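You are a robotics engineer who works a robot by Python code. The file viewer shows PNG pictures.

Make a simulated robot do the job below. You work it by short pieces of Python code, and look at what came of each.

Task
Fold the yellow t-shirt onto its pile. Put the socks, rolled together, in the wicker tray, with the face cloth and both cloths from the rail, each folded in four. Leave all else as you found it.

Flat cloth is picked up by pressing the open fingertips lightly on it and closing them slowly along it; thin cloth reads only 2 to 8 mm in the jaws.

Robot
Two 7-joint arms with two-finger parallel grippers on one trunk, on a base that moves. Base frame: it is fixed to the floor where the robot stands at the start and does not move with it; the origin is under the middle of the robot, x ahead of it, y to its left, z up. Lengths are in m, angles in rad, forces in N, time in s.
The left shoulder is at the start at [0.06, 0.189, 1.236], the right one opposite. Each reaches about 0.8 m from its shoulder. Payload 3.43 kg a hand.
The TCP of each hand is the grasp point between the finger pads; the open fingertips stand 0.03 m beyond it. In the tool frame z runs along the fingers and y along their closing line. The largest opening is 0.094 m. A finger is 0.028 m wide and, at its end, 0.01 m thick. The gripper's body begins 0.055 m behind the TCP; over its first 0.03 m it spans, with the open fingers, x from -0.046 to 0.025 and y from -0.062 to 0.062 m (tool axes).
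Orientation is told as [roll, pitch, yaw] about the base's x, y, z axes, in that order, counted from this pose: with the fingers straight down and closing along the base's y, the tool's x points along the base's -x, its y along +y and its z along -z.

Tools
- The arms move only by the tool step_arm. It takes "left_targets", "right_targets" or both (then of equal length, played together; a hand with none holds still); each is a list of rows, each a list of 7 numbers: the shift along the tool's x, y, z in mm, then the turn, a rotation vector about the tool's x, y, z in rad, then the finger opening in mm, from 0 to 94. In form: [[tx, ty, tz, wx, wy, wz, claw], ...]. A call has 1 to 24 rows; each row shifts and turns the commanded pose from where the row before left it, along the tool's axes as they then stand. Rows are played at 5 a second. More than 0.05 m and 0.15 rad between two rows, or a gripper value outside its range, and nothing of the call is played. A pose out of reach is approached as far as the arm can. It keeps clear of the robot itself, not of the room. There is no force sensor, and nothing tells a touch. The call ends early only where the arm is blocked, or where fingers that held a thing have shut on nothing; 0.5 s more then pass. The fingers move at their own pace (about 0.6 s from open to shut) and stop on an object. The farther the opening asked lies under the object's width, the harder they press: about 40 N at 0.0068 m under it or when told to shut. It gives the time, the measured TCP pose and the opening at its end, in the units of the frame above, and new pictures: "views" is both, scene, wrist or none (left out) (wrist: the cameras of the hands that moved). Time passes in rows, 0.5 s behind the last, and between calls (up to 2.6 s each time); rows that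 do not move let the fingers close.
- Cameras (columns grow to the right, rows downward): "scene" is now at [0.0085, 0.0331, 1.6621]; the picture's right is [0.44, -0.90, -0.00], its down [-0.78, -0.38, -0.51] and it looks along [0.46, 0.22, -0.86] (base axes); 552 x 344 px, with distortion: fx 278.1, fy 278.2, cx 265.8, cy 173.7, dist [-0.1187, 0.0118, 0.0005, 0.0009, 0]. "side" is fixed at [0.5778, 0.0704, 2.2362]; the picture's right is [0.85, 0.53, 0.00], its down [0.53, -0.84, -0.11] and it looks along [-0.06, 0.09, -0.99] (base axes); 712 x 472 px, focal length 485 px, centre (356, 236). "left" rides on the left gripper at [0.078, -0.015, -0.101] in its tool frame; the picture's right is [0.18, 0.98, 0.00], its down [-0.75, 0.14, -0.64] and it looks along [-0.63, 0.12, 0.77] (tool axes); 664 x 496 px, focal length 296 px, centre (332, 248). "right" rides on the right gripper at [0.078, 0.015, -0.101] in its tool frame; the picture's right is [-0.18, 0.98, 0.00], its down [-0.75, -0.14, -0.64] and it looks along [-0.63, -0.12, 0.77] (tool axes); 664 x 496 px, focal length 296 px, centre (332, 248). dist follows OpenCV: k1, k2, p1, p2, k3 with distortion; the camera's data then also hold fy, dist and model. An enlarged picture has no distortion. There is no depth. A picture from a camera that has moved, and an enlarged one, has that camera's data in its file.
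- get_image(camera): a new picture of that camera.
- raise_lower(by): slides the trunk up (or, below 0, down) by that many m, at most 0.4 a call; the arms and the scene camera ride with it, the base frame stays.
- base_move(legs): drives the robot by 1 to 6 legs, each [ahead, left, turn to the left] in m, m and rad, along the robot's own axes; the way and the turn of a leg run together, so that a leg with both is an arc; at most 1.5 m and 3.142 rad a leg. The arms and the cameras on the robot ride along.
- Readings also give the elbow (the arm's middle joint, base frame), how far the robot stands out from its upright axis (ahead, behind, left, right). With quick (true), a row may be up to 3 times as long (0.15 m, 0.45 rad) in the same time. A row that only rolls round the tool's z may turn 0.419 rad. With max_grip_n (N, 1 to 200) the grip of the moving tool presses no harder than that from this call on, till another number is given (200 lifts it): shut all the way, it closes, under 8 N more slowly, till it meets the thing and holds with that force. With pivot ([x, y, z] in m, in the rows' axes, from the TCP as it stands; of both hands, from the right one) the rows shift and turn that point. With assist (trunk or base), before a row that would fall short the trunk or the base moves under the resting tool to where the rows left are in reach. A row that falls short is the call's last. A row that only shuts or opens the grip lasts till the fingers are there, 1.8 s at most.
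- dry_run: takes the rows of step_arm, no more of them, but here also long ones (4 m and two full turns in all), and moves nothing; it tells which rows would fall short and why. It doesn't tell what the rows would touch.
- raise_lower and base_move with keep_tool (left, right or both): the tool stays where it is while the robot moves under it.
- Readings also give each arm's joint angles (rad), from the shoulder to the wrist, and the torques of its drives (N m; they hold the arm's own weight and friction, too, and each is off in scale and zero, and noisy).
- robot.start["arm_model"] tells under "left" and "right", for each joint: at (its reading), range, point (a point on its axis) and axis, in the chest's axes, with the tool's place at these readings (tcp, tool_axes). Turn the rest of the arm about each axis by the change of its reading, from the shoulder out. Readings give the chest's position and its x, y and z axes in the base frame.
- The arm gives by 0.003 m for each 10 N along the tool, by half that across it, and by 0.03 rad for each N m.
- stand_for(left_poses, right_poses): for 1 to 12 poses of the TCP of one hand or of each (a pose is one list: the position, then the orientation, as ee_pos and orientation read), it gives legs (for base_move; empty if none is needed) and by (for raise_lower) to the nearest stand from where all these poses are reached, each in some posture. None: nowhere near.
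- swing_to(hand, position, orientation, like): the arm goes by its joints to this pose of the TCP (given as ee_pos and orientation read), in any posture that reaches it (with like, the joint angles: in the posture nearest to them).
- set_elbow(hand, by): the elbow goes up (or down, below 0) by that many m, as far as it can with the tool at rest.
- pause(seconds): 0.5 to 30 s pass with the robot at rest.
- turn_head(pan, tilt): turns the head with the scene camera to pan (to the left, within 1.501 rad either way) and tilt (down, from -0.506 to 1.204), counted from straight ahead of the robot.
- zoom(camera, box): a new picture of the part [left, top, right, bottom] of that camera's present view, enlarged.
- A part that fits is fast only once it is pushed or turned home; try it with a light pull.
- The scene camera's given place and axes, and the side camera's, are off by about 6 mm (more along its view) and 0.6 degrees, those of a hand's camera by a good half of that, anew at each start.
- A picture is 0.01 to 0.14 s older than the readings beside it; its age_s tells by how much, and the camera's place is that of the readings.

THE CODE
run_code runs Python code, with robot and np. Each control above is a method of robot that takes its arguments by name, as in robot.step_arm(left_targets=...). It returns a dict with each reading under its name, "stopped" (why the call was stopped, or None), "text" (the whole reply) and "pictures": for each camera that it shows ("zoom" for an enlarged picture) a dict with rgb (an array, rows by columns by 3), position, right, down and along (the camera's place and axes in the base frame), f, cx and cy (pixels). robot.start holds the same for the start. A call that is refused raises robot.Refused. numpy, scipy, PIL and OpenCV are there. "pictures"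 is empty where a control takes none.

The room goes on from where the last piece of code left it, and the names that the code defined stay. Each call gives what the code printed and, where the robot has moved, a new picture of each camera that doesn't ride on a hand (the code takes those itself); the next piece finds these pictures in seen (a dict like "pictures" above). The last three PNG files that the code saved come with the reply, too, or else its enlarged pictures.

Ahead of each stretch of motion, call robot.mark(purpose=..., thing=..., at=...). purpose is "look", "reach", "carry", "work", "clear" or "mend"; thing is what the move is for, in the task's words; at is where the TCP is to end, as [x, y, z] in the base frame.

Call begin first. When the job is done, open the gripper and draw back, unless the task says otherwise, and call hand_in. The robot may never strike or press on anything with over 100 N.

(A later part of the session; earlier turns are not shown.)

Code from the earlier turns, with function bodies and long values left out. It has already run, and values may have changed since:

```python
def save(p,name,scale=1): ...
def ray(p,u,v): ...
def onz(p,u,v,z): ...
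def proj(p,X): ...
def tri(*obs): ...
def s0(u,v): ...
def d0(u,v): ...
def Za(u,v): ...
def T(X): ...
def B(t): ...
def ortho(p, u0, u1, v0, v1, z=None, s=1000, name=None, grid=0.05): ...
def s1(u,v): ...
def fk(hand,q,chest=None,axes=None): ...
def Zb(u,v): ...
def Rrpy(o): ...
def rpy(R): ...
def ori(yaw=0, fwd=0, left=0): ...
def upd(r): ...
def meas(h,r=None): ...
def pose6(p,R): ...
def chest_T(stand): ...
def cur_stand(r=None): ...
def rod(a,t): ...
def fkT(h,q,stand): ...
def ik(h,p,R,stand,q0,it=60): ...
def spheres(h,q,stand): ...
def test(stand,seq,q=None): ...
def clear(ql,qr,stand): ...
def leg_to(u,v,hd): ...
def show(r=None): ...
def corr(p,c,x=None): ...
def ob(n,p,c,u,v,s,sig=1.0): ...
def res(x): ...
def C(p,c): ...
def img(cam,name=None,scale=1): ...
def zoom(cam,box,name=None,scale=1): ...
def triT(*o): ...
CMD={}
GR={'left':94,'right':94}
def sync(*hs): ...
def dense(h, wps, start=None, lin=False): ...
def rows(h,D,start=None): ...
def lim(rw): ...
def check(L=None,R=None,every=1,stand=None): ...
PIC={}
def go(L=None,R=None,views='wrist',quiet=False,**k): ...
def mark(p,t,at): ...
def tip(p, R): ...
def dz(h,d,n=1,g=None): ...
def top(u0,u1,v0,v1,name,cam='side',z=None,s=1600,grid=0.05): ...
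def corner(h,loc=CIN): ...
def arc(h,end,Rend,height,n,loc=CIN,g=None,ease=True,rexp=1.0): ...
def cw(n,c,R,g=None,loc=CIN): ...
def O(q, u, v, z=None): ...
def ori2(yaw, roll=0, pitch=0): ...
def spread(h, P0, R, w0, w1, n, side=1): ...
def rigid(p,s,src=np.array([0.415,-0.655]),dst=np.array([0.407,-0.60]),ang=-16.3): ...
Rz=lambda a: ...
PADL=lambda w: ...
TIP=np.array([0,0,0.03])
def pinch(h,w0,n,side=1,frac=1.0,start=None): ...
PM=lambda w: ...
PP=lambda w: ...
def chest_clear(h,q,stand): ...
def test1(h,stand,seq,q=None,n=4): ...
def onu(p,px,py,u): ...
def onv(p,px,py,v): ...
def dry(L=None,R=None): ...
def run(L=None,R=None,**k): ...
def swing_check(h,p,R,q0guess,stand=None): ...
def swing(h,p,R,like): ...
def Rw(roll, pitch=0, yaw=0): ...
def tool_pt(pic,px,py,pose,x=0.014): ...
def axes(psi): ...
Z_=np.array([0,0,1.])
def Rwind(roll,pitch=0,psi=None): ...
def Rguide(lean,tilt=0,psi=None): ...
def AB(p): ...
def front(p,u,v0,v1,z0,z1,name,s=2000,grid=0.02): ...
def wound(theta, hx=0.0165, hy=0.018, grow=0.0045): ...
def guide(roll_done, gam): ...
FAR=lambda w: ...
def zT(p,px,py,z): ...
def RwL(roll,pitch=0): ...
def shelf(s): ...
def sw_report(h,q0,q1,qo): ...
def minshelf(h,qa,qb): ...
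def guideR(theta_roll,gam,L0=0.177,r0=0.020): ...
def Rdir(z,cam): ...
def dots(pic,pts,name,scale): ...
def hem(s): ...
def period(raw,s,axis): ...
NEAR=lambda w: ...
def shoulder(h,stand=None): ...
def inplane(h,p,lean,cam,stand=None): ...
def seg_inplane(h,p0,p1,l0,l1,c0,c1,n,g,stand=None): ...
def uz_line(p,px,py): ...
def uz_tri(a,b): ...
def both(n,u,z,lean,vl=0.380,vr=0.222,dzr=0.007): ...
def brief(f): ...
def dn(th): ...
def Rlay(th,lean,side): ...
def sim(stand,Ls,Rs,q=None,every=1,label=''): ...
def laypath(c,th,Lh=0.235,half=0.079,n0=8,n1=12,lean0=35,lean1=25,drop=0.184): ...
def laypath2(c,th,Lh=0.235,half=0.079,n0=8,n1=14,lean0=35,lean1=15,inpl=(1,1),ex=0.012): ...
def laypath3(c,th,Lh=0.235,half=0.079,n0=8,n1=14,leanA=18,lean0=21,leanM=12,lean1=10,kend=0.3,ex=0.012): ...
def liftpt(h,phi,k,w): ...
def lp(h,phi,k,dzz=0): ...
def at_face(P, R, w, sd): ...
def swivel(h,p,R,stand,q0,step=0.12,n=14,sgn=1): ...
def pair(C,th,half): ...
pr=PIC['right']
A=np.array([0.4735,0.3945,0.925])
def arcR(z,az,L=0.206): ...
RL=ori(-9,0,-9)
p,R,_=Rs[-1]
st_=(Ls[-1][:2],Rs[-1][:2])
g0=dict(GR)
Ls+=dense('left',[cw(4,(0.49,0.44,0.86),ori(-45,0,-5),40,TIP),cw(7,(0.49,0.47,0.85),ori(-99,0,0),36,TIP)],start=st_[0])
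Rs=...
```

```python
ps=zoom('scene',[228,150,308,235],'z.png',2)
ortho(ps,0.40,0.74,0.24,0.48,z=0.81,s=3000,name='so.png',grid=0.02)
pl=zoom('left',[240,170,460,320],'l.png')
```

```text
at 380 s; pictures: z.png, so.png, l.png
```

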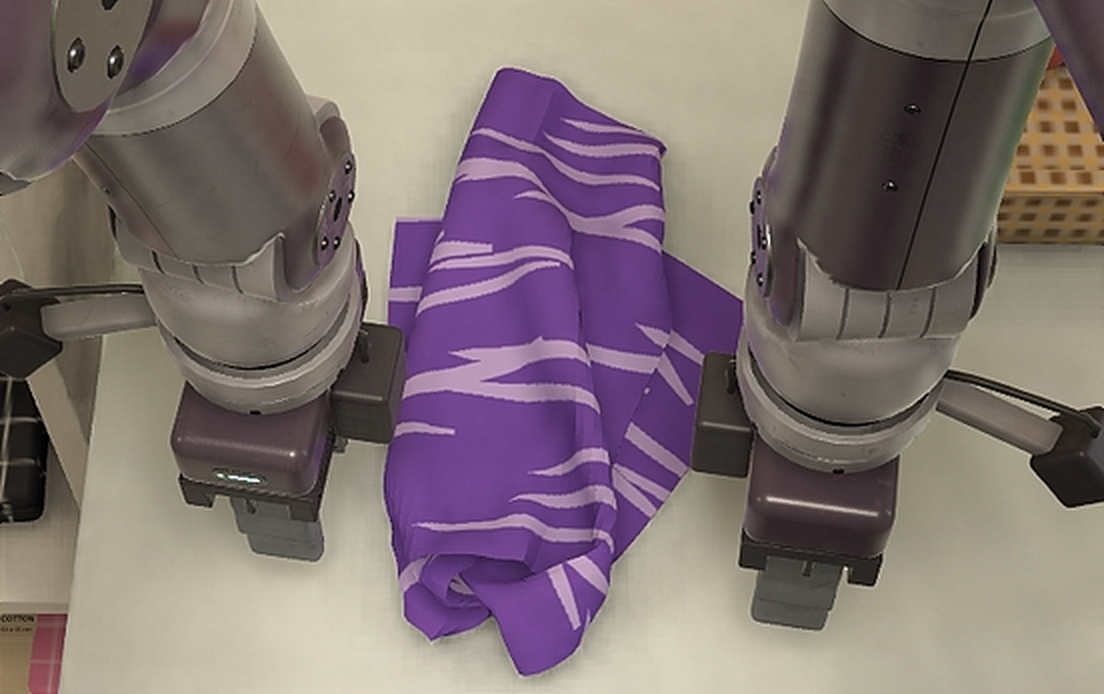

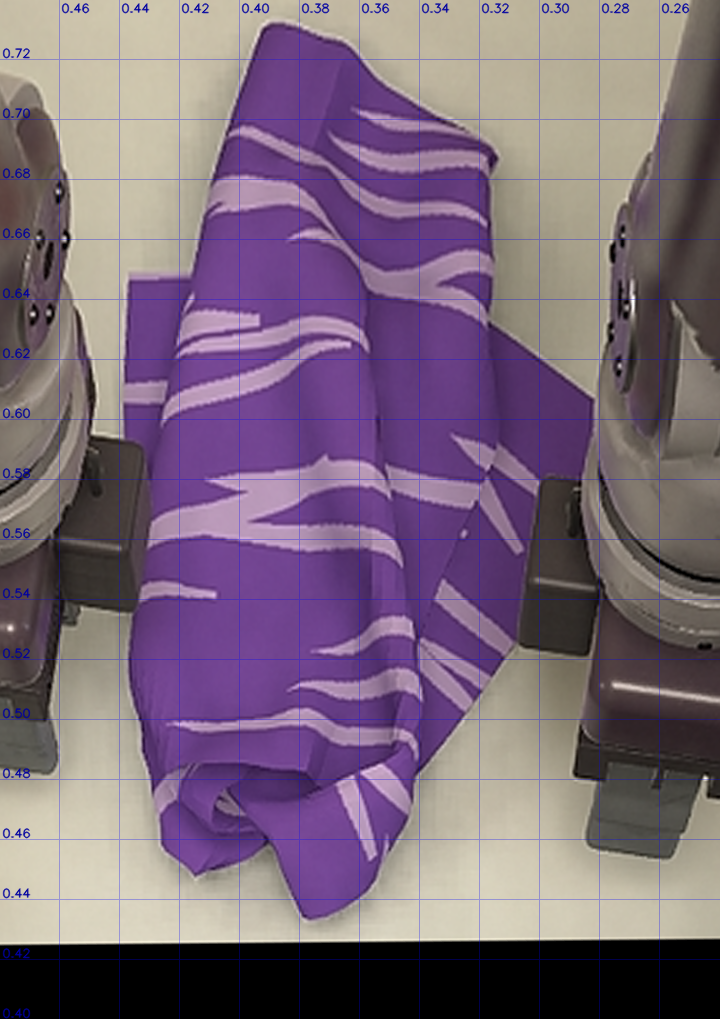

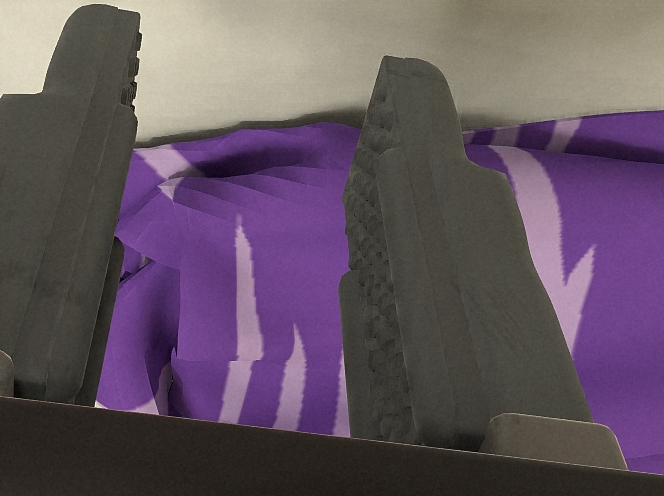

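```python
RL=ori(-100,2,0); P1=np.array([0.684,0.387,0.8005])
Ls=dense('left',[cw(5,(0.61,0.43,0.865),ori(-100,1,0),34,TIP),cw(3,P1+Z_*0.04+[-0.004,0.003,0],RL,32,TIP),cw(3,P1,RL,32,TIP)])
Ls+=[(Ls[-1][0],RL,0)]
Rs=dense('right',[cw(8,(0.555,0.225,0.85),ori(62,0,0),26,TIP)]); Rs+=[Rs[-1]]*(len(Ls)-len(Rs))
mark('mend','purple cloth, top layer off the hem',P1+Z_*0.03)
run(Ls,Rs,max_grip_n=8)
Ls=[(CMD['left'][0],RL,0)]*2+dense('left',[cw(3,(0.67,0.395,0.86),ori(-100,2,0),0,TIP),cw(4,(0.58,0.41,0.905),ori(-100,0,-2),0,TIP),cw(4,(0.505,0.42,0.86),ori(-98,-1,-2),0,TIP)])
run(Ls,None)
save(PIC['left'],'l.png')
top(0.40,0.74,0.22,0.52,'t.png',s=2500,grid=0.02)
```

```text
left 12 (33.6, 0.006); right 12 (11.9, 0.042); every row is in reach
model: err 0.0001 {'arms': (0.087, 0), 'rail': (0.132, 6), 'wall': (0.115, 9), 'frame': (1.085, 7)} [-0.34  1.48  0.36  0.4  -0.01  0.86 -1.41] [-0.1   0.97  0.29  1.66 -0.    0.22 -0.97]
left at [0.6854 0.3851 0.8301] err mm [ 2.4 -1.9 -0.4] rot [ 0.001 -0.003  0.001] grip 0.0067 q [-0.34, 1.478, 0.314, 0.473, -0.021, 0.838, -1.398] tau [0.15, -18.22, -9.63, -4.48, -0.02, -0.18, 0.06]
right at [0.5558 0.2252 0.8824] err mm [0.8 0.2 2.4] rot [ 0.007 -0.002  0.001] grip 0.0269 q [-0.103, 0.946, 0.319, 1.66, 0.033, 0.213, -1.005] tau [-0.41, -13.49, -6.97, -1.56, -0.02, 0.02, 0.01]
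t 384.8 chest z 1.2379
left 13 (29.4, 0.012); every row is in reach
model: err 0.0 {'arms': (0.091, 12), 'rail': (0.118, 5), 'wall': (0.115, 0), 'frame': (1.085, 0)} [-0.38  0.56  1.    1.26  0.12  0.33 -1.46] [-0.1   0.95  0.32  1.66  0.03  0.21 -1.  ]
left at [0.5072 0.4201 0.8892] err mm [ 1.7 -0.9 -0.8] rot [ 0.002 -0.001 -0.002] grip 0.0023 q [-0.38, 0.576, 0.965, 1.283, 0.117, 0.321, -1.45] tau [0.1, -13.59, -7.79, -1.93, 0.08, 0.02, -0.03]
t 387.8 chest z 1.238
at 388 s; pictures: scene, side, l.png, t.png
```

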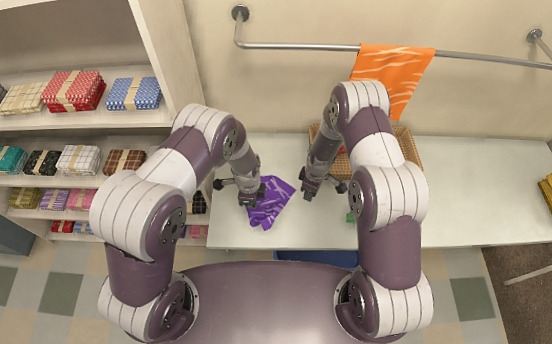

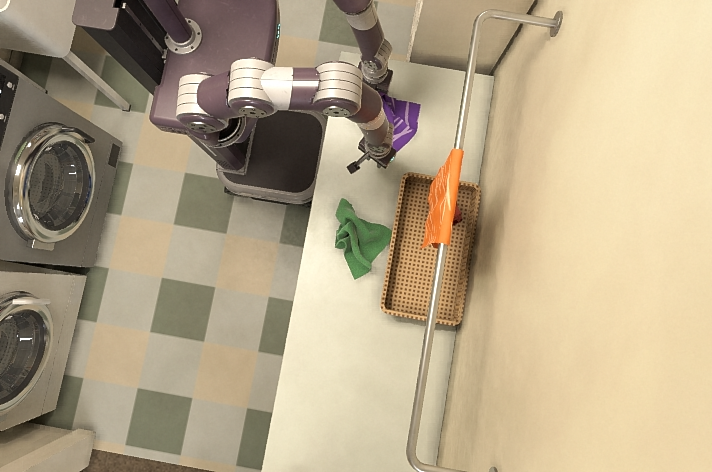

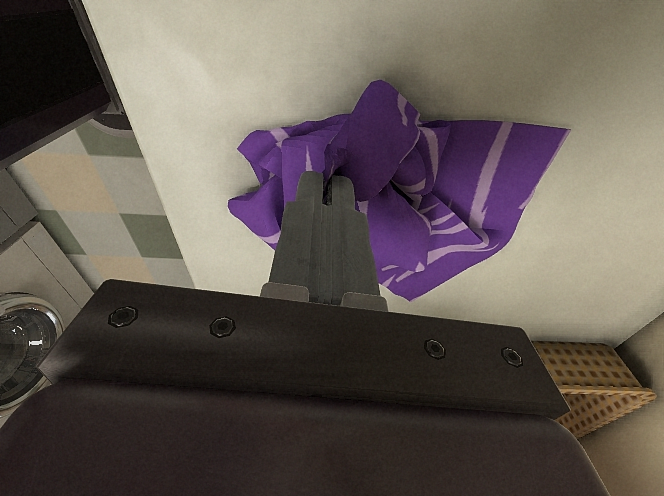

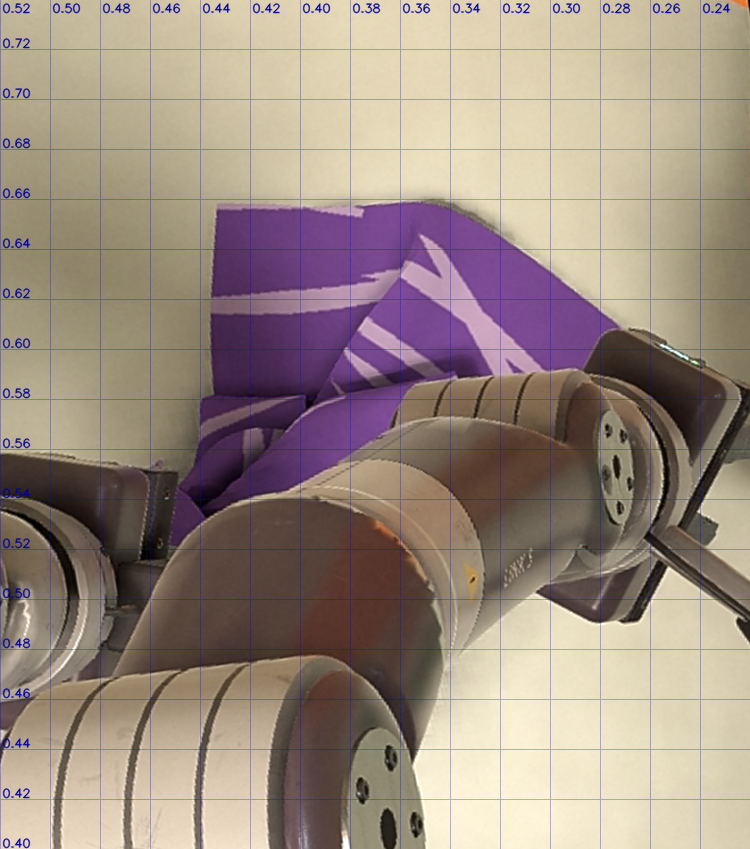

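```python
p,R=CMD['left']; Ls=[(p,R,20),(p+Z_*0.008,R,34),(p+Z_*0.02+[0.012,0.003,0],R,34)]
g0=dict(GR); GR['left']=34
Ls+=dense('left',[cw(3,(0.59,0.43,0.875),ori(-94,0,0),28,TIP),cw(4,(0.636,0.425,0.826),ori(-90,0,0),26,TIP)],start=Ls[-1][:2]); GR.update(g0)
Rs=[(CMD['right'][0],CMD['right'][1],26)]*4+dense('right',[cw(6,(0.588,0.282,0.826),ori(55,0,1),26,TIP)])
mark('mend','purple cloth, hem corners',(Ls[-1][0]+Rs[-1][0])/2)
run(Ls,Rs)
pl=zoom('left',[190,60,470,270],'l.png'); pr=zoom('right',[190,60,470,270],'r.png')
ortho(pl,0.57,0.71,0.36,0.50,z=0.802,s=5000,name='lo.png',grid=0.01)
ortho(pr,0.53,0.67,0.20,0.34,z=0.802,s=5000,name='ro.png',grid=0.01)
```

```text
left 10 (28.6, 0.027); right 10 (11.6, 0.021); every row is in reach
model: err 0.0001 {'arms': (0.043, 9), 'rail': (0.131, 8), 'wall': (0.157, 9), 'frame': (1.085, 0)} [-0.29  1.09  0.61  0.79  0.    0.65 -1.29] [-0.22  1.12  0.24  1.44  0.05  0.33 -0.78]
left at [0.6378 0.4244 0.8553] err mm [ 1.8 -0.6 -0.7] rot [ 0.002 -0.002 -0.004] grip 0.0283 q [-0.291, 1.091, 0.606, 0.799, -0.003, 0.644, -1.286] tau [-0.49, -17.51, -9.12, -4.13, -0.03, -0.05, 0.07]
right at [0.5892 0.2832 0.8588] err mm [1.2 1.7 2.8] rot [0.003 0.001 0.009] grip 0.0269 q [-0.223, 1.103, 0.25, 1.456, 0.056, 0.328, -0.792] tau [0.05, -15.08, -7.28, -1.91, 0.06, -0.02, 0.0]
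t 390.7 chest z 1.2376
at 391 s; pictures: scene, side, r.png, lo.png, ro.png
```

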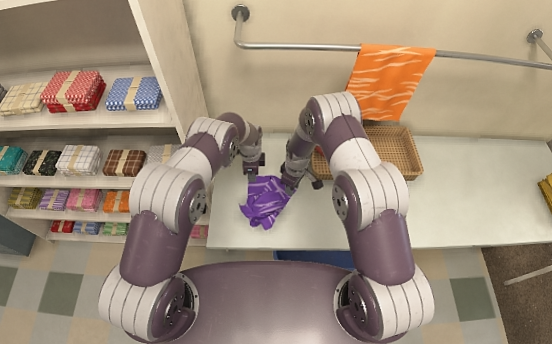

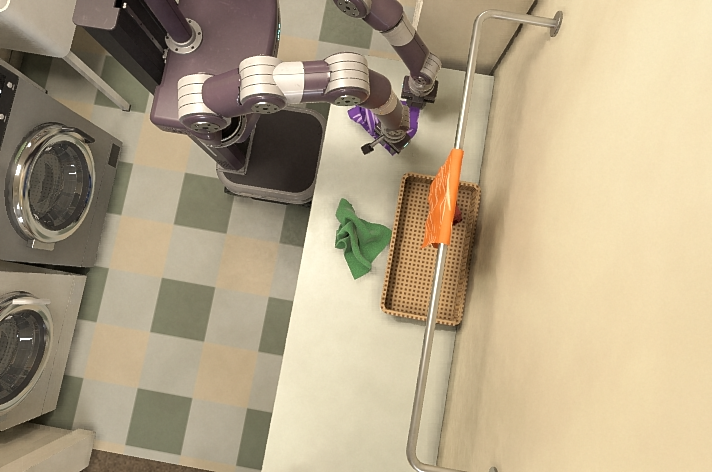

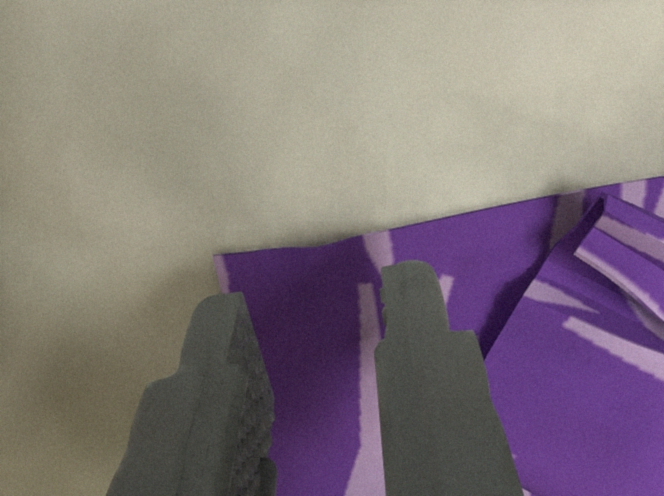

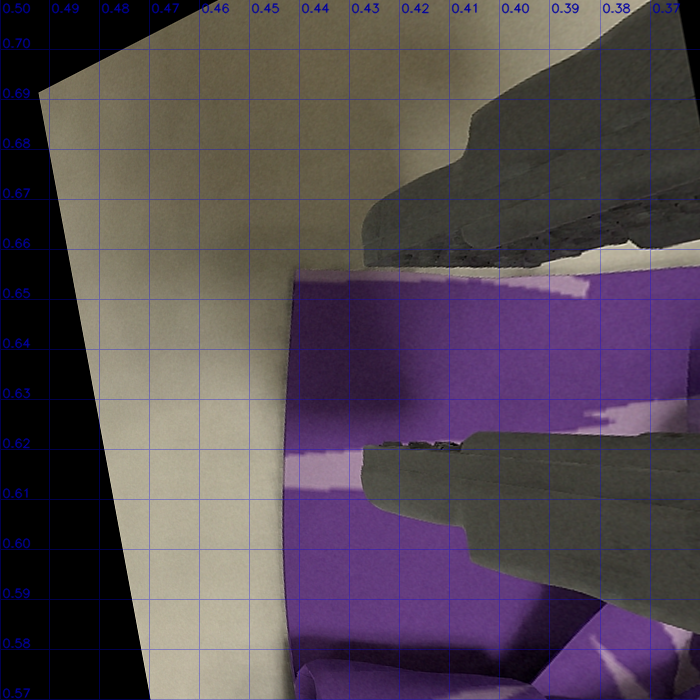

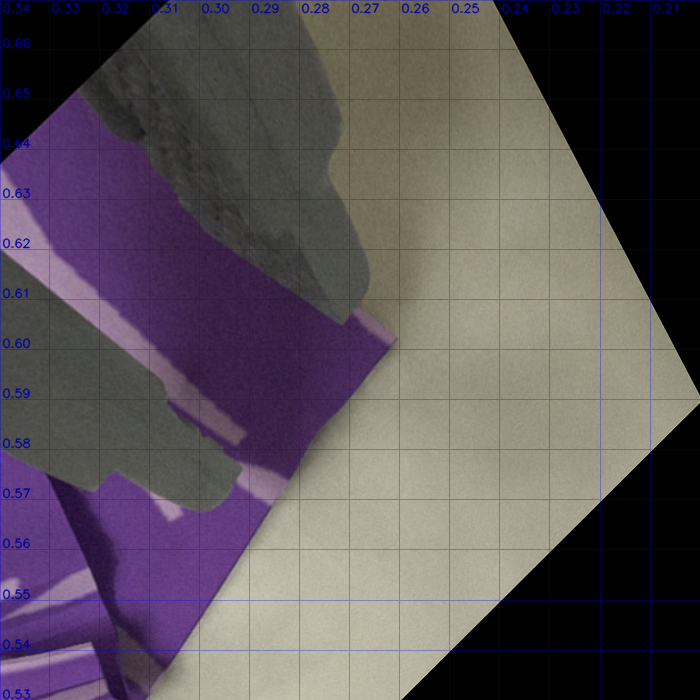

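```python
RL=ori(-90,0,0); RR=ori(55,0,0)
PL=np.array([0.633,0.4287,0.7993]); PR=np.array([0.591,0.2816,0.7968])
Ls=dense('left',[cw(2,PL+Z_*0.008,RL,26,TIP),cw(2,PL,RL,26,TIP)]); Rs=dense('right',[cw(2,PR+Z_*0.008,RR,26,TIP),cw(2,PR,RR,26,TIP)])
Ls+=[Ls[-1]]; Rs+=[Rs[-1]]
Ls+=pinch('left',26,5,-1,start=Ls[-1][:2]); Rs+=pinch('right',26,5,1,start=Rs[-1][:2])
for S in (Ls,Rs):
    p,R,_=S[-1]; S+=[(p+Z_*0.004,R,0),(p+Z_*0.01,R,0),(p+Z_*0.025,R,0)]
mark('mend','purple cloth, hem corners',(Ls[-1][0]+Rs[-1][0])/2)
run(Ls,Rs,max_grip_n=12)
pl=zoom('left',[230,90,430,240],'l.png'); pr=zoom('right',[230,90,430,240],'r.png')
```

```text
left 14 (15.0, 0.0); right 14 (15.0, 0.009); every row is in reach
model: err 0.0002 {'arms': (0.037, 9), 'rail': (0.133, 0), 'wall': (0.159, 0), 'frame': (1.129, 0)} [-0.29  1.04  0.66  0.85  0.    0.59 -1.29] [-0.25  1.12  0.26  1.45 -0.    0.31 -0.7 ]
left at [0.6238 0.4273 0.8535] err mm [ 2.3 -1.4 -0.8] rot [ 0.002 -0.    -0.004] grip 0.0024 q [-0.293, 1.038, 0.651, 0.857, -0.005, 0.592, -1.285] tau [-0.17, -17.34, -8.53, -3.2, -0.01, -0.12, 0.0]
right at [0.5825 0.2896 0.854 ] err mm [0.9 1.4 2.2] rot [ 0.004 -0.003  0.001] grip 0.0023 q [-0.248, 1.103, 0.265, 1.459, 0.012, 0.307, -0.719] tau [-0.39, -14.88, -7.32, -1.81, -0.04, -0.03, 0.02]
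t 394.2 chest z 1.2375
at 394 s; pictures: scene, side, l.png, r.png
```

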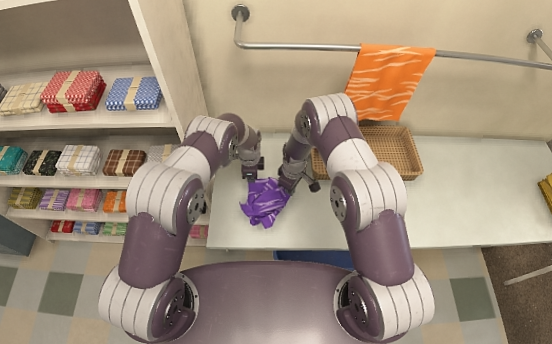

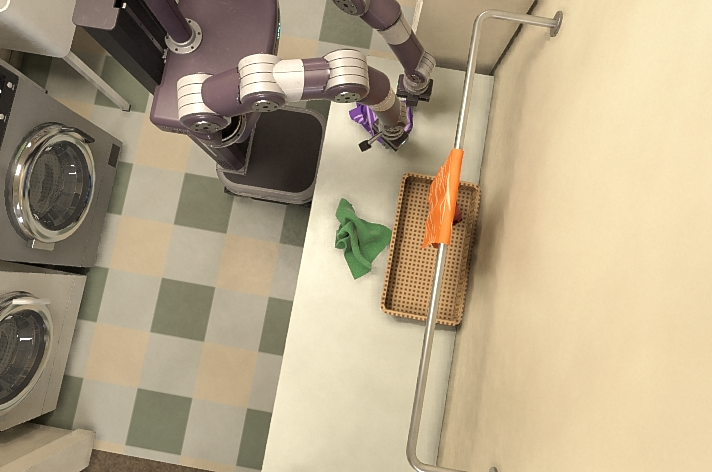

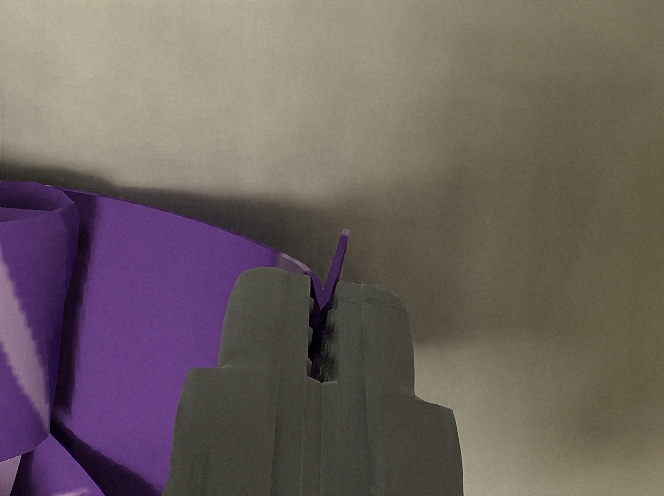

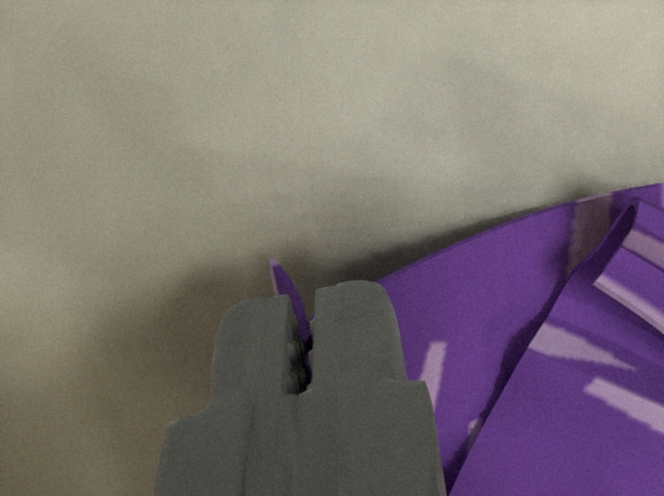

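```python
def both(wps,th=0,half=0.082,g=0,dzr=-0.003):
    o={}
    for h,sd in (('left',1),('right',-1)):
        w=[]
        for nn,C,lean,*rest in wps:
            t=rest[0] if rest else th
            d,n=dn(t); w.append(cw(nn,np.array(C)+n*half*sd+(Z_*dzr if h=='right' else 0),Rlay(t,lean,sd),g,TIP))
        o[h]=dense(h,w)
    return o['left'],o['right']
Ls,Rs=both([(5,(0.575,0.358,0.92),5,-8),(6,(0.56,0.355,1.13),25,-3),(6,(0.60,0.355,1.30),50,-3),(3,(0.635,0.355,1.315),54,-3)])
q=sim(cur_stand(),Ls,Rs,every=4)
mark('mend','purple cloth, hang it open',(Ls[-1][0]+Rs[-1][0])/2)
run(Ls,Rs)
ps=zoom('scene',[200,20,360,230],'z.png',1.3); save(PIC['left'],'l.png'); save(PIC['right'],'r.png')
```

```text
0 L [-0.29  0.95  0.71  0.93 -0.    0.54 -1.31] R [-0.25  1.06  0.28  1.51 -0.04  0.28 -0.76] [0.0, 0.0] {'arms': 0.046, 'rail': 0.136, 'wall': 0.181, 'frame': 1.136} ch 0.137 0.162 shelf 0.03 hem 0.043
 4 L [-0.3   0.55  0.84  1.22 -0.03  0.45 -1.4 ] R [-0.25  0.77  0.3   1.76 -0.15  0.23 -1.03] [0.0, 0.0] {'arms': 0.078, 'rail': 0.144, 'wall': 0.217, 'frame': 1.122} ch 0.185 0.189 shelf 0.021 hem 0.052
 8 L [-0.35 -0.    0.9   1.56 -0.23  0.38 -1.11] R [-0.3   0.27  0.35  2.02 -0.53  0.23 -0.68] [0.0, 0.0001] {'arms': 0.078, 'rail': 0.146, 'wall': 0.261, 'frame': 1.122} ch 0.165 0.16 shelf 0.052 hem 0.09
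 12 L [-0.41 -0.28  0.72  1.74 -0.44  0.45 -0.87] R [-0.35 -0.06  0.26  2.1  -0.65  0.37 -0.6 ] [0.0, 0.0] {'arms': 0.078, 'rail': 0.118, 'wall': 0.282, 'frame': 1.124} ch 0.189 0.185 shelf 0.075 hem 0.111
 16 L [-0.42 -0.28  0.48  1.84 -0.81  0.39 -0.56] R [-0.39 -0.21  0.26  2.03 -0.98  0.41 -0.34] [0.0, 0.0] {'arms': 0.078, 'rail': 0.092, 'wall': 0.255, 'frame': 1.125} ch 0.249 0.245 shelf 0.07 hem 0.084
 19 L [-0.39 -0.23  0.5   1.73 -0.9   0.34 -0.51] R [-0.36 -0.16  0.29  1.93 -1.09  0.38 -0.25] [0.0, 0.0] {'arms': 0.078, 'rail': 0.061, 'wall': 0.221, 'frame': 1.122} ch 0.279 0.274 shelf 0.045 hem 0.05
left 20 (38.7, 0.073); right 20 (38.4, 0.096); every row is in reach
model: err 0.0002 {'arms': (0.046, 0), 'rail': (0.061, 19), 'wall': (0.181, 0), 'frame': (1.122, 4)} [-0.39 -0.23  0.5   1.73 -0.9   0.34 -0.51] [-0.36 -0.16  0.29  1.93 -1.09  0.38 -0.25]
left at [0.6146 0.4375 1.332 ] err mm [-0.4 -0.7 -0.6] rot [ 0.002 -0.001 -0.003] grip 0.0023 q [-0.393, -0.276, 0.599, 1.674, -0.876, 0.349, -0.527] tau [-0.16, -7.33, -8.95, -5.78, -0.3, -0.5, 0.02]
right at [0.6062 0.2735 1.3317] err mm [-0.3 -0.9  2.1] rot [ 0.005 -0.002  0.003] grip 0.0023 q [-0.347, -0.19, 0.351, 1.895, -1.077, 0.365, -0.274] tau [-0.22, -6.27, -7.24, -5.71, -0.47, -0.31, 0.04]
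t 399.3 chest z 1.2407
at 399 s; pictures: scene, side, z.png, l.png, r.png
```

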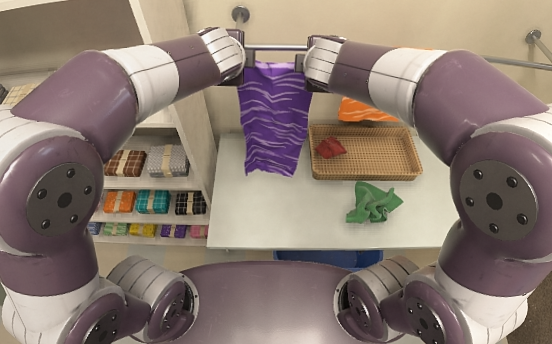

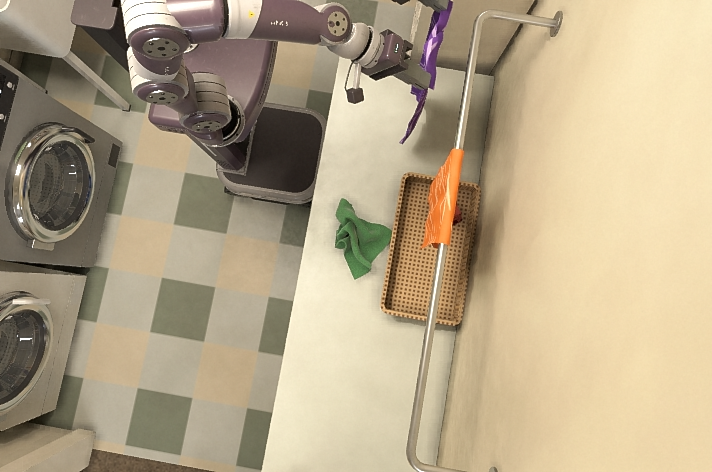

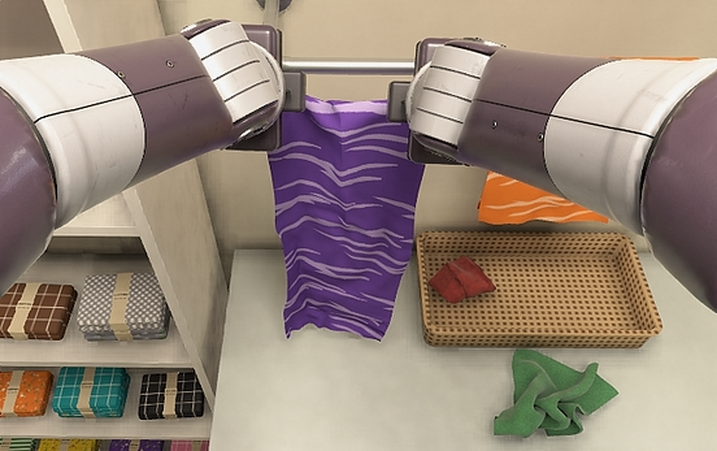

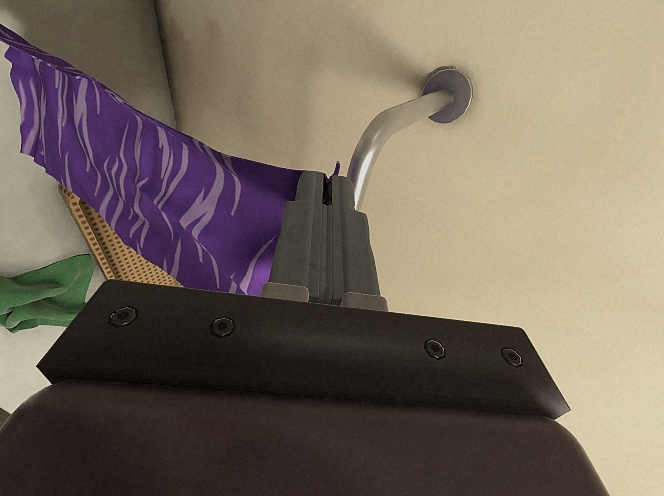

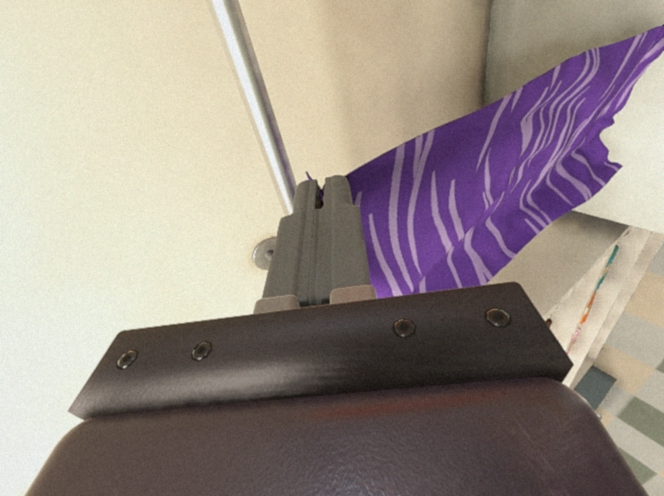

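```python
ps=zoom('scene',[230,130,320,190],'z.png',1.5); pt=zoom('side',[380,20,480,160],'t.png',1)
print(ps['rgb'].shape,pt['rgb'].shape)
front(img('scene'),0.63,0.22,0.50,0.76,1.34,'f.png',s=1500,grid=0.02)
```

```text
(347, 552, 3) (472, 712, 3)
at 401 s; pictures: z.png, t.png, f.png
```

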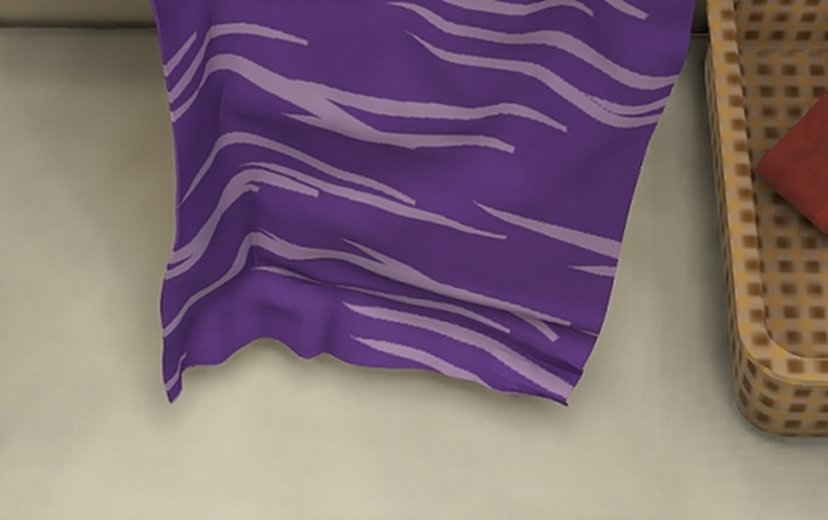

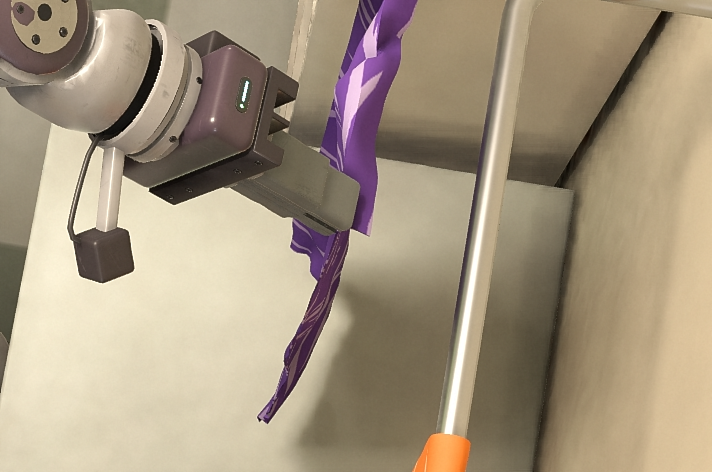

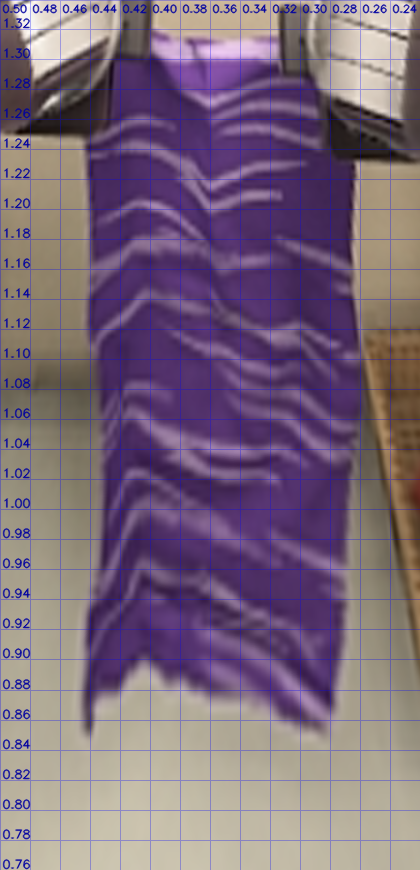

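```python
print(triT((ps,566/1.5,404/1.5),(pt,266,421)))
print(triT((ps,173/1.5,403/1.5),(pt,296,252)))
print(triT((ps,315/1.5,358/1.5),(pt,317,277)))
```

```text
(array([0.6224, 0.2805, 0.8591]), [0.0005, 0.0005])
(array([0.6255, 0.439 , 0.8512]), [0.0007, 0.0007])
(array([0.6371, 0.3922, 0.885 ]), [0.0138, 0.0138])
at 401 s; pictures: none, as the robot has not moved
```

```python
Ls,Rs=both([(4,(0.688,0.354,1.268),54,-2),(2,(0.690,0.354,1.258),54,-2),(3,(0.665,0.340,1.238),50,-3),(4,(0.59,0.337,1.175),36,-4),(4,(0.50,0.343,1.09),18,-4)])
q=sim(cur_stand(),Ls,Rs,every=3)
mark('work','purple cloth, first fold',(Ls[-1][0]+Rs[-1][0])/2)
run(Ls,Rs)
ps=zoom('scene',[200,90,360,230],'z.png',1.3); save(PIC['left'],'l.png')
top(0.40,0.74,0.20,0.50,'t.png',s=2500,grid=0.02)
```

```text
0 L [-0.37 -0.21  0.64  1.6  -0.93  0.32 -0.48] R [-0.33 -0.13  0.41  1.82 -1.17  0.33 -0.19] [0.0, 0.0] {'arms': 0.078, 'rail': 0.038, 'wall': 0.202, 'frame': 1.119} ch 0.283 0.281 shelf 0.033 hem 0.031
 3 L [-0.34 -0.13  0.76  1.46 -1.05  0.28 -0.35] R [-0.28 -0.06  0.54  1.68 -1.33  0.27 -0.05] [0.0, 0.0] {'arms': 0.078, 'rail': 0.008, 'wall': 0.17, 'frame': 1.115} ch 0.271 0.282 shelf 0.022 hem -0.001
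 6 L [-0.35 -0.13  0.78  1.45 -1.06  0.27 -0.34] R [-0.28 -0.07  0.58  1.68 -1.36  0.26 -0.02] [0.0002, 0.0002] {'arms': 0.078, 'rail': 0.018, 'wall': 0.171, 'frame': 1.112} ch 0.268 0.28 shelf 0.025 hem 0.0
 9 L [-0.39 -0.11  0.69  1.59 -0.92  0.3  -0.44] R [-0.26 -0.06  0.47  1.86 -1.21  0.25 -0.14] [0.0, 0.0] {'arms': 0.078, 'rail': 0.059, 'wall': 0.204, 'frame': 1.104} ch 0.252 0.253 shelf 0.042 hem 0.033
 12 L [-0.43 -0.09  0.61  1.79 -0.72  0.31 -0.59] R [-0.29 -0.03  0.36  2.07 -0.99  0.25 -0.3 ] [0.0, 0.0] {'arms': 0.078, 'rail': 0.1, 'wall': 0.261, 'frame': 1.107} ch 0.192 0.191 shelf 0.068 hem 0.09
 15 L [-0.46 -0.02  0.55  1.95 -0.44  0.33 -0.8 ] R [-0.31  0.09  0.23  2.26 -0.66  0.24 -0.57] [0.0, 0.0] {'arms': 0.078, 'rail': 0.155, 'wall': 0.305, 'frame': 1.114} ch 0.13 0.129 shelf 0.1 hem 0.134
 16 L [-0.46  0.    0.55  1.99 -0.36  0.33 -0.86] R [-0.32  0.13  0.23  2.3  -0.58  0.22 -0.63] [0.0, 0.0] {'arms': 0.078, 'rail': 0.178, 'wall': 0.321, 'frame': 1.118} ch 0.109 0.107 shelf 0.111 hem 0.15
left 17 (31.3, 0.079); right 17 (31.1, 0.079); every row is in reach
model: err 0.0002 {'arms': (0.078, 0), 'rail': (0.008, 3), 'wall': (0.168, 4), 'frame': (1.104, 8)} [-0.46  0.    0.55  1.99 -0.36  0.33 -0.86] [-0.32  0.13  0.23  2.3  -0.58  0.22 -0.63]
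left at [0.4972 0.4251 1.1171] err mm [ 0.7 -0.3 -1.4] rot [-0.002 -0.004  0.   ] grip 0.0023 q [-0.466, 0.07, 0.433, 2.07, -0.414, 0.297, -0.801] tau [0.22, -8.82, -7.6, -4.07, -0.07, -0.19, 0.05]
right at [0.4854 0.2614 1.1177] err mm [ 0.3 -0.4  2.2] rot [ 0.002 -0.002  0.003] grip 0.0023 q [-0.316, 0.148, 0.175, 2.34, -0.576, 0.215, -0.634] tau [-0.17, -6.86, -5.82, -2.93, -0.19, -0.1, 0.06]
t 404.5 chest z 1.2406
at 405 s; pictures: scene, side, z.png, l.png, t.png
```

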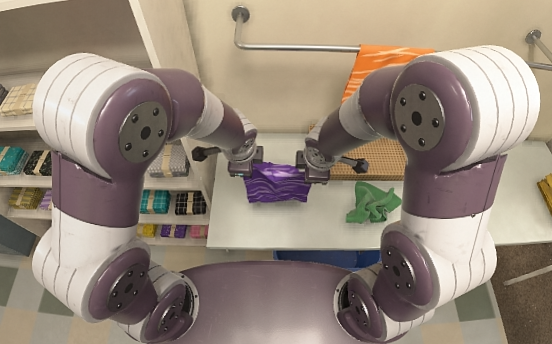

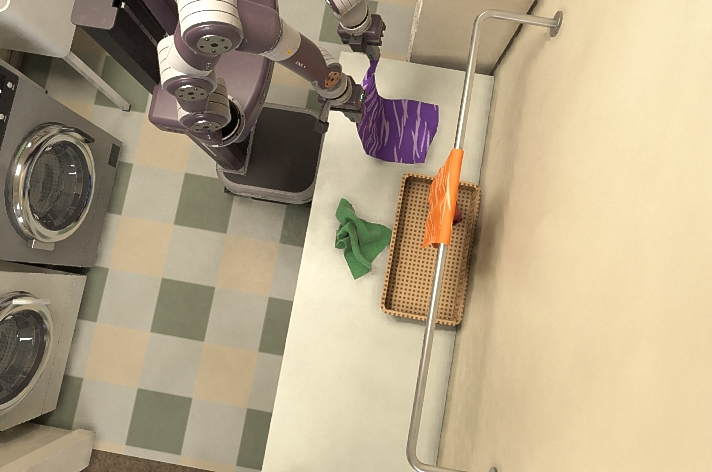

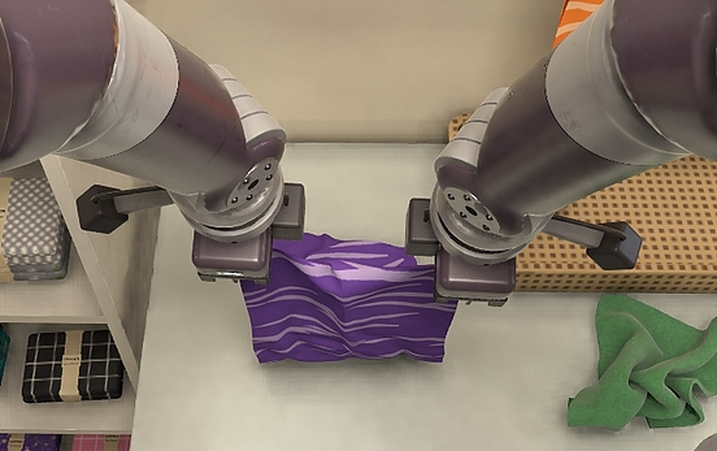

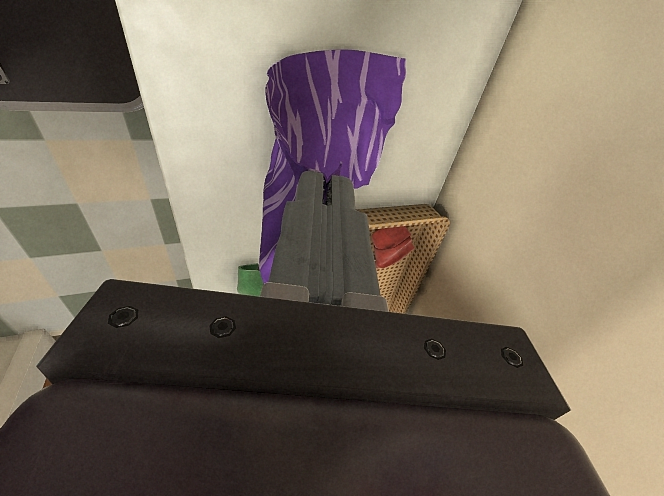

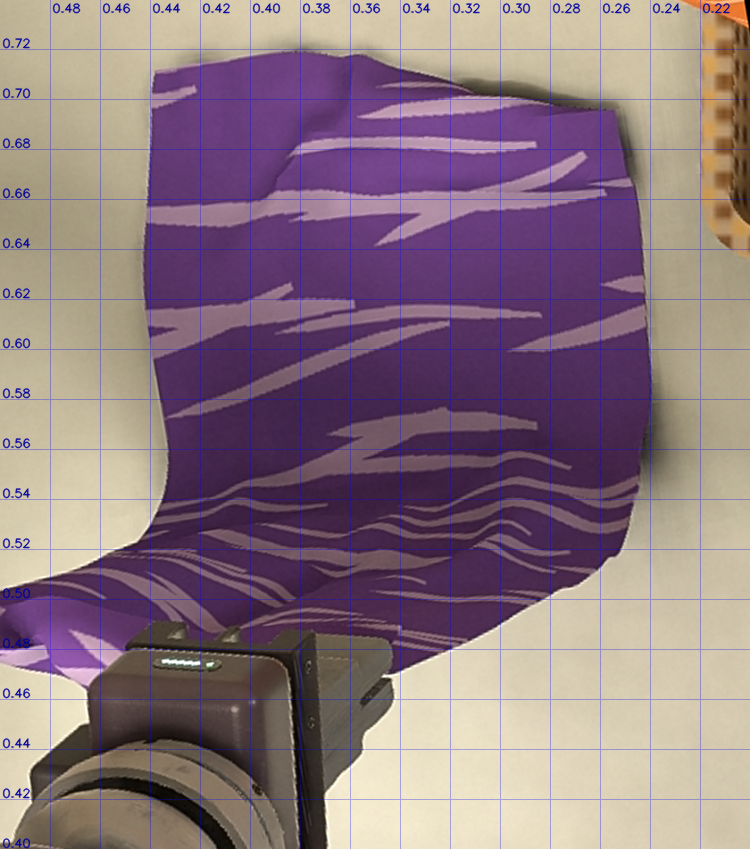

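```python
Ls,Rs=both([(4,(0.432,0.343,1.085),9,-2),(3,(0.428,0.343,1.03),4,-1),(4,(0.475,0.342,0.965),1,-1),(3,(0.535,0.341,0.915),1,-1)])
q=sim(cur_stand(),Ls,Rs,every=3)
mark('work','purple cloth, first fold',(Ls[-1][0]+Rs[-1][0])/2)
run(Ls,Rs)
save(PIC['left'],'l.png'); save(PIC['right'],'r.png')
top(0.40,0.74,0.20,0.50,'t.png',s=2500,grid=0.02)
```

```text
0 L [-0.49  0.04  0.42  2.13 -0.35  0.32 -0.83] R [-0.33  0.14  0.15  2.4  -0.5   0.23 -0.69] [0.0, 0.0] {'arms': 0.078, 'rail': 0.198, 'wall': 0.342, 'frame': 1.12} ch 0.087 0.087 shelf 0.131 hem 0.171
 3 L [-0.53  0.02  0.39  2.2  -0.19  0.4  -0.91] R [-0.34  0.14  0.08  2.49 -0.21  0.29 -0.99] [0.0, 0.0] {'arms': 0.078, 'rail': 0.23, 'wall': 0.375, 'frame': 1.123} ch 0.055 0.059 shelf 0.162 hem 0.204
 6 L [-0.51  0.18  0.46  2.14 -0.1   0.3  -0.99] R [-0.32  0.33  0.15  2.43 -0.14  0.17 -1.09] [0.0, 0.0] {'arms': 0.078, 'rail': 0.248, 'wall': 0.371, 'frame': 1.12} ch 0.05 0.058 shelf 0.157 hem 0.2
 9 L [-0.45  0.38  0.48  1.98 -0.04  0.27 -1.1 ] R [-0.27  0.55  0.17  2.27 -0.07  0.13 -1.21] [0.0, 0.0] {'arms': 0.074, 'rail': 0.217, 'wall': 0.336, 'frame': 1.112} ch 0.085 0.094 shelf 0.124 hem 0.165
 12 L [-0.39  0.63  0.46  1.74 -0.02  0.3  -1.19] R [-0.22  0.78  0.15  2.03 -0.03  0.17 -1.3 ] [0.0, 0.0] {'arms': 0.066, 'rail': 0.174, 'wall': 0.281, 'frame': 1.104} ch 0.14 0.149 shelf 0.078 hem 0.112
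 13 L [-0.37  0.72  0.44  1.64 -0.01  0.33 -1.22] R [-0.21  0.86  0.13  1.93 -0.02  0.21 -1.32] [0.0, 0.0] {'arms': 0.067, 'rail': 0.158, 'wall': 0.259, 'frame': 1.101} ch 0.162 0.171 shelf 0.061 hem 0.094
left 14 (28.1, 0.04); right 14 (28.1, 0.04); every row is in reach
model: err 0.0 {'arms': (0.066, 12), 'rail': (0.158, 13), 'wall': (0.259, 13), 'frame': (1.101, 13)} [-0.37  0.72  0.44  1.64 -0.01  0.33 -1.22] [-0.21  0.86  0.13  1.93 -0.02  0.21 -1.32]
left at [0.5382 0.422  0.9439] err mm [ 2.3 -1.  -1.1] rot [-0.    -0.006 -0.   ] grip 0.0023 q [-0.37, 0.74, 0.372, 1.689, -0.028, 0.316, -1.201] tau [-0.04, -14.8, -7.77, -2.38, -0.06, -0.11, 0.07]
right at [0.5351 0.2594 0.9439] err mm [2.1 0.4 1.9] rot [ 0.002 -0.004  0.006] grip 0.0023 q [-0.206, 0.757, 0.283, 1.85, -0.012, 0.229, -1.335] tau [-0.31, -12.27, -6.98, -1.76, -0.07, 0.01, 0.05]
t 408.8 chest z 1.2371
at 409 s; pictures: scene, side, l.png, r.png, t.png
```

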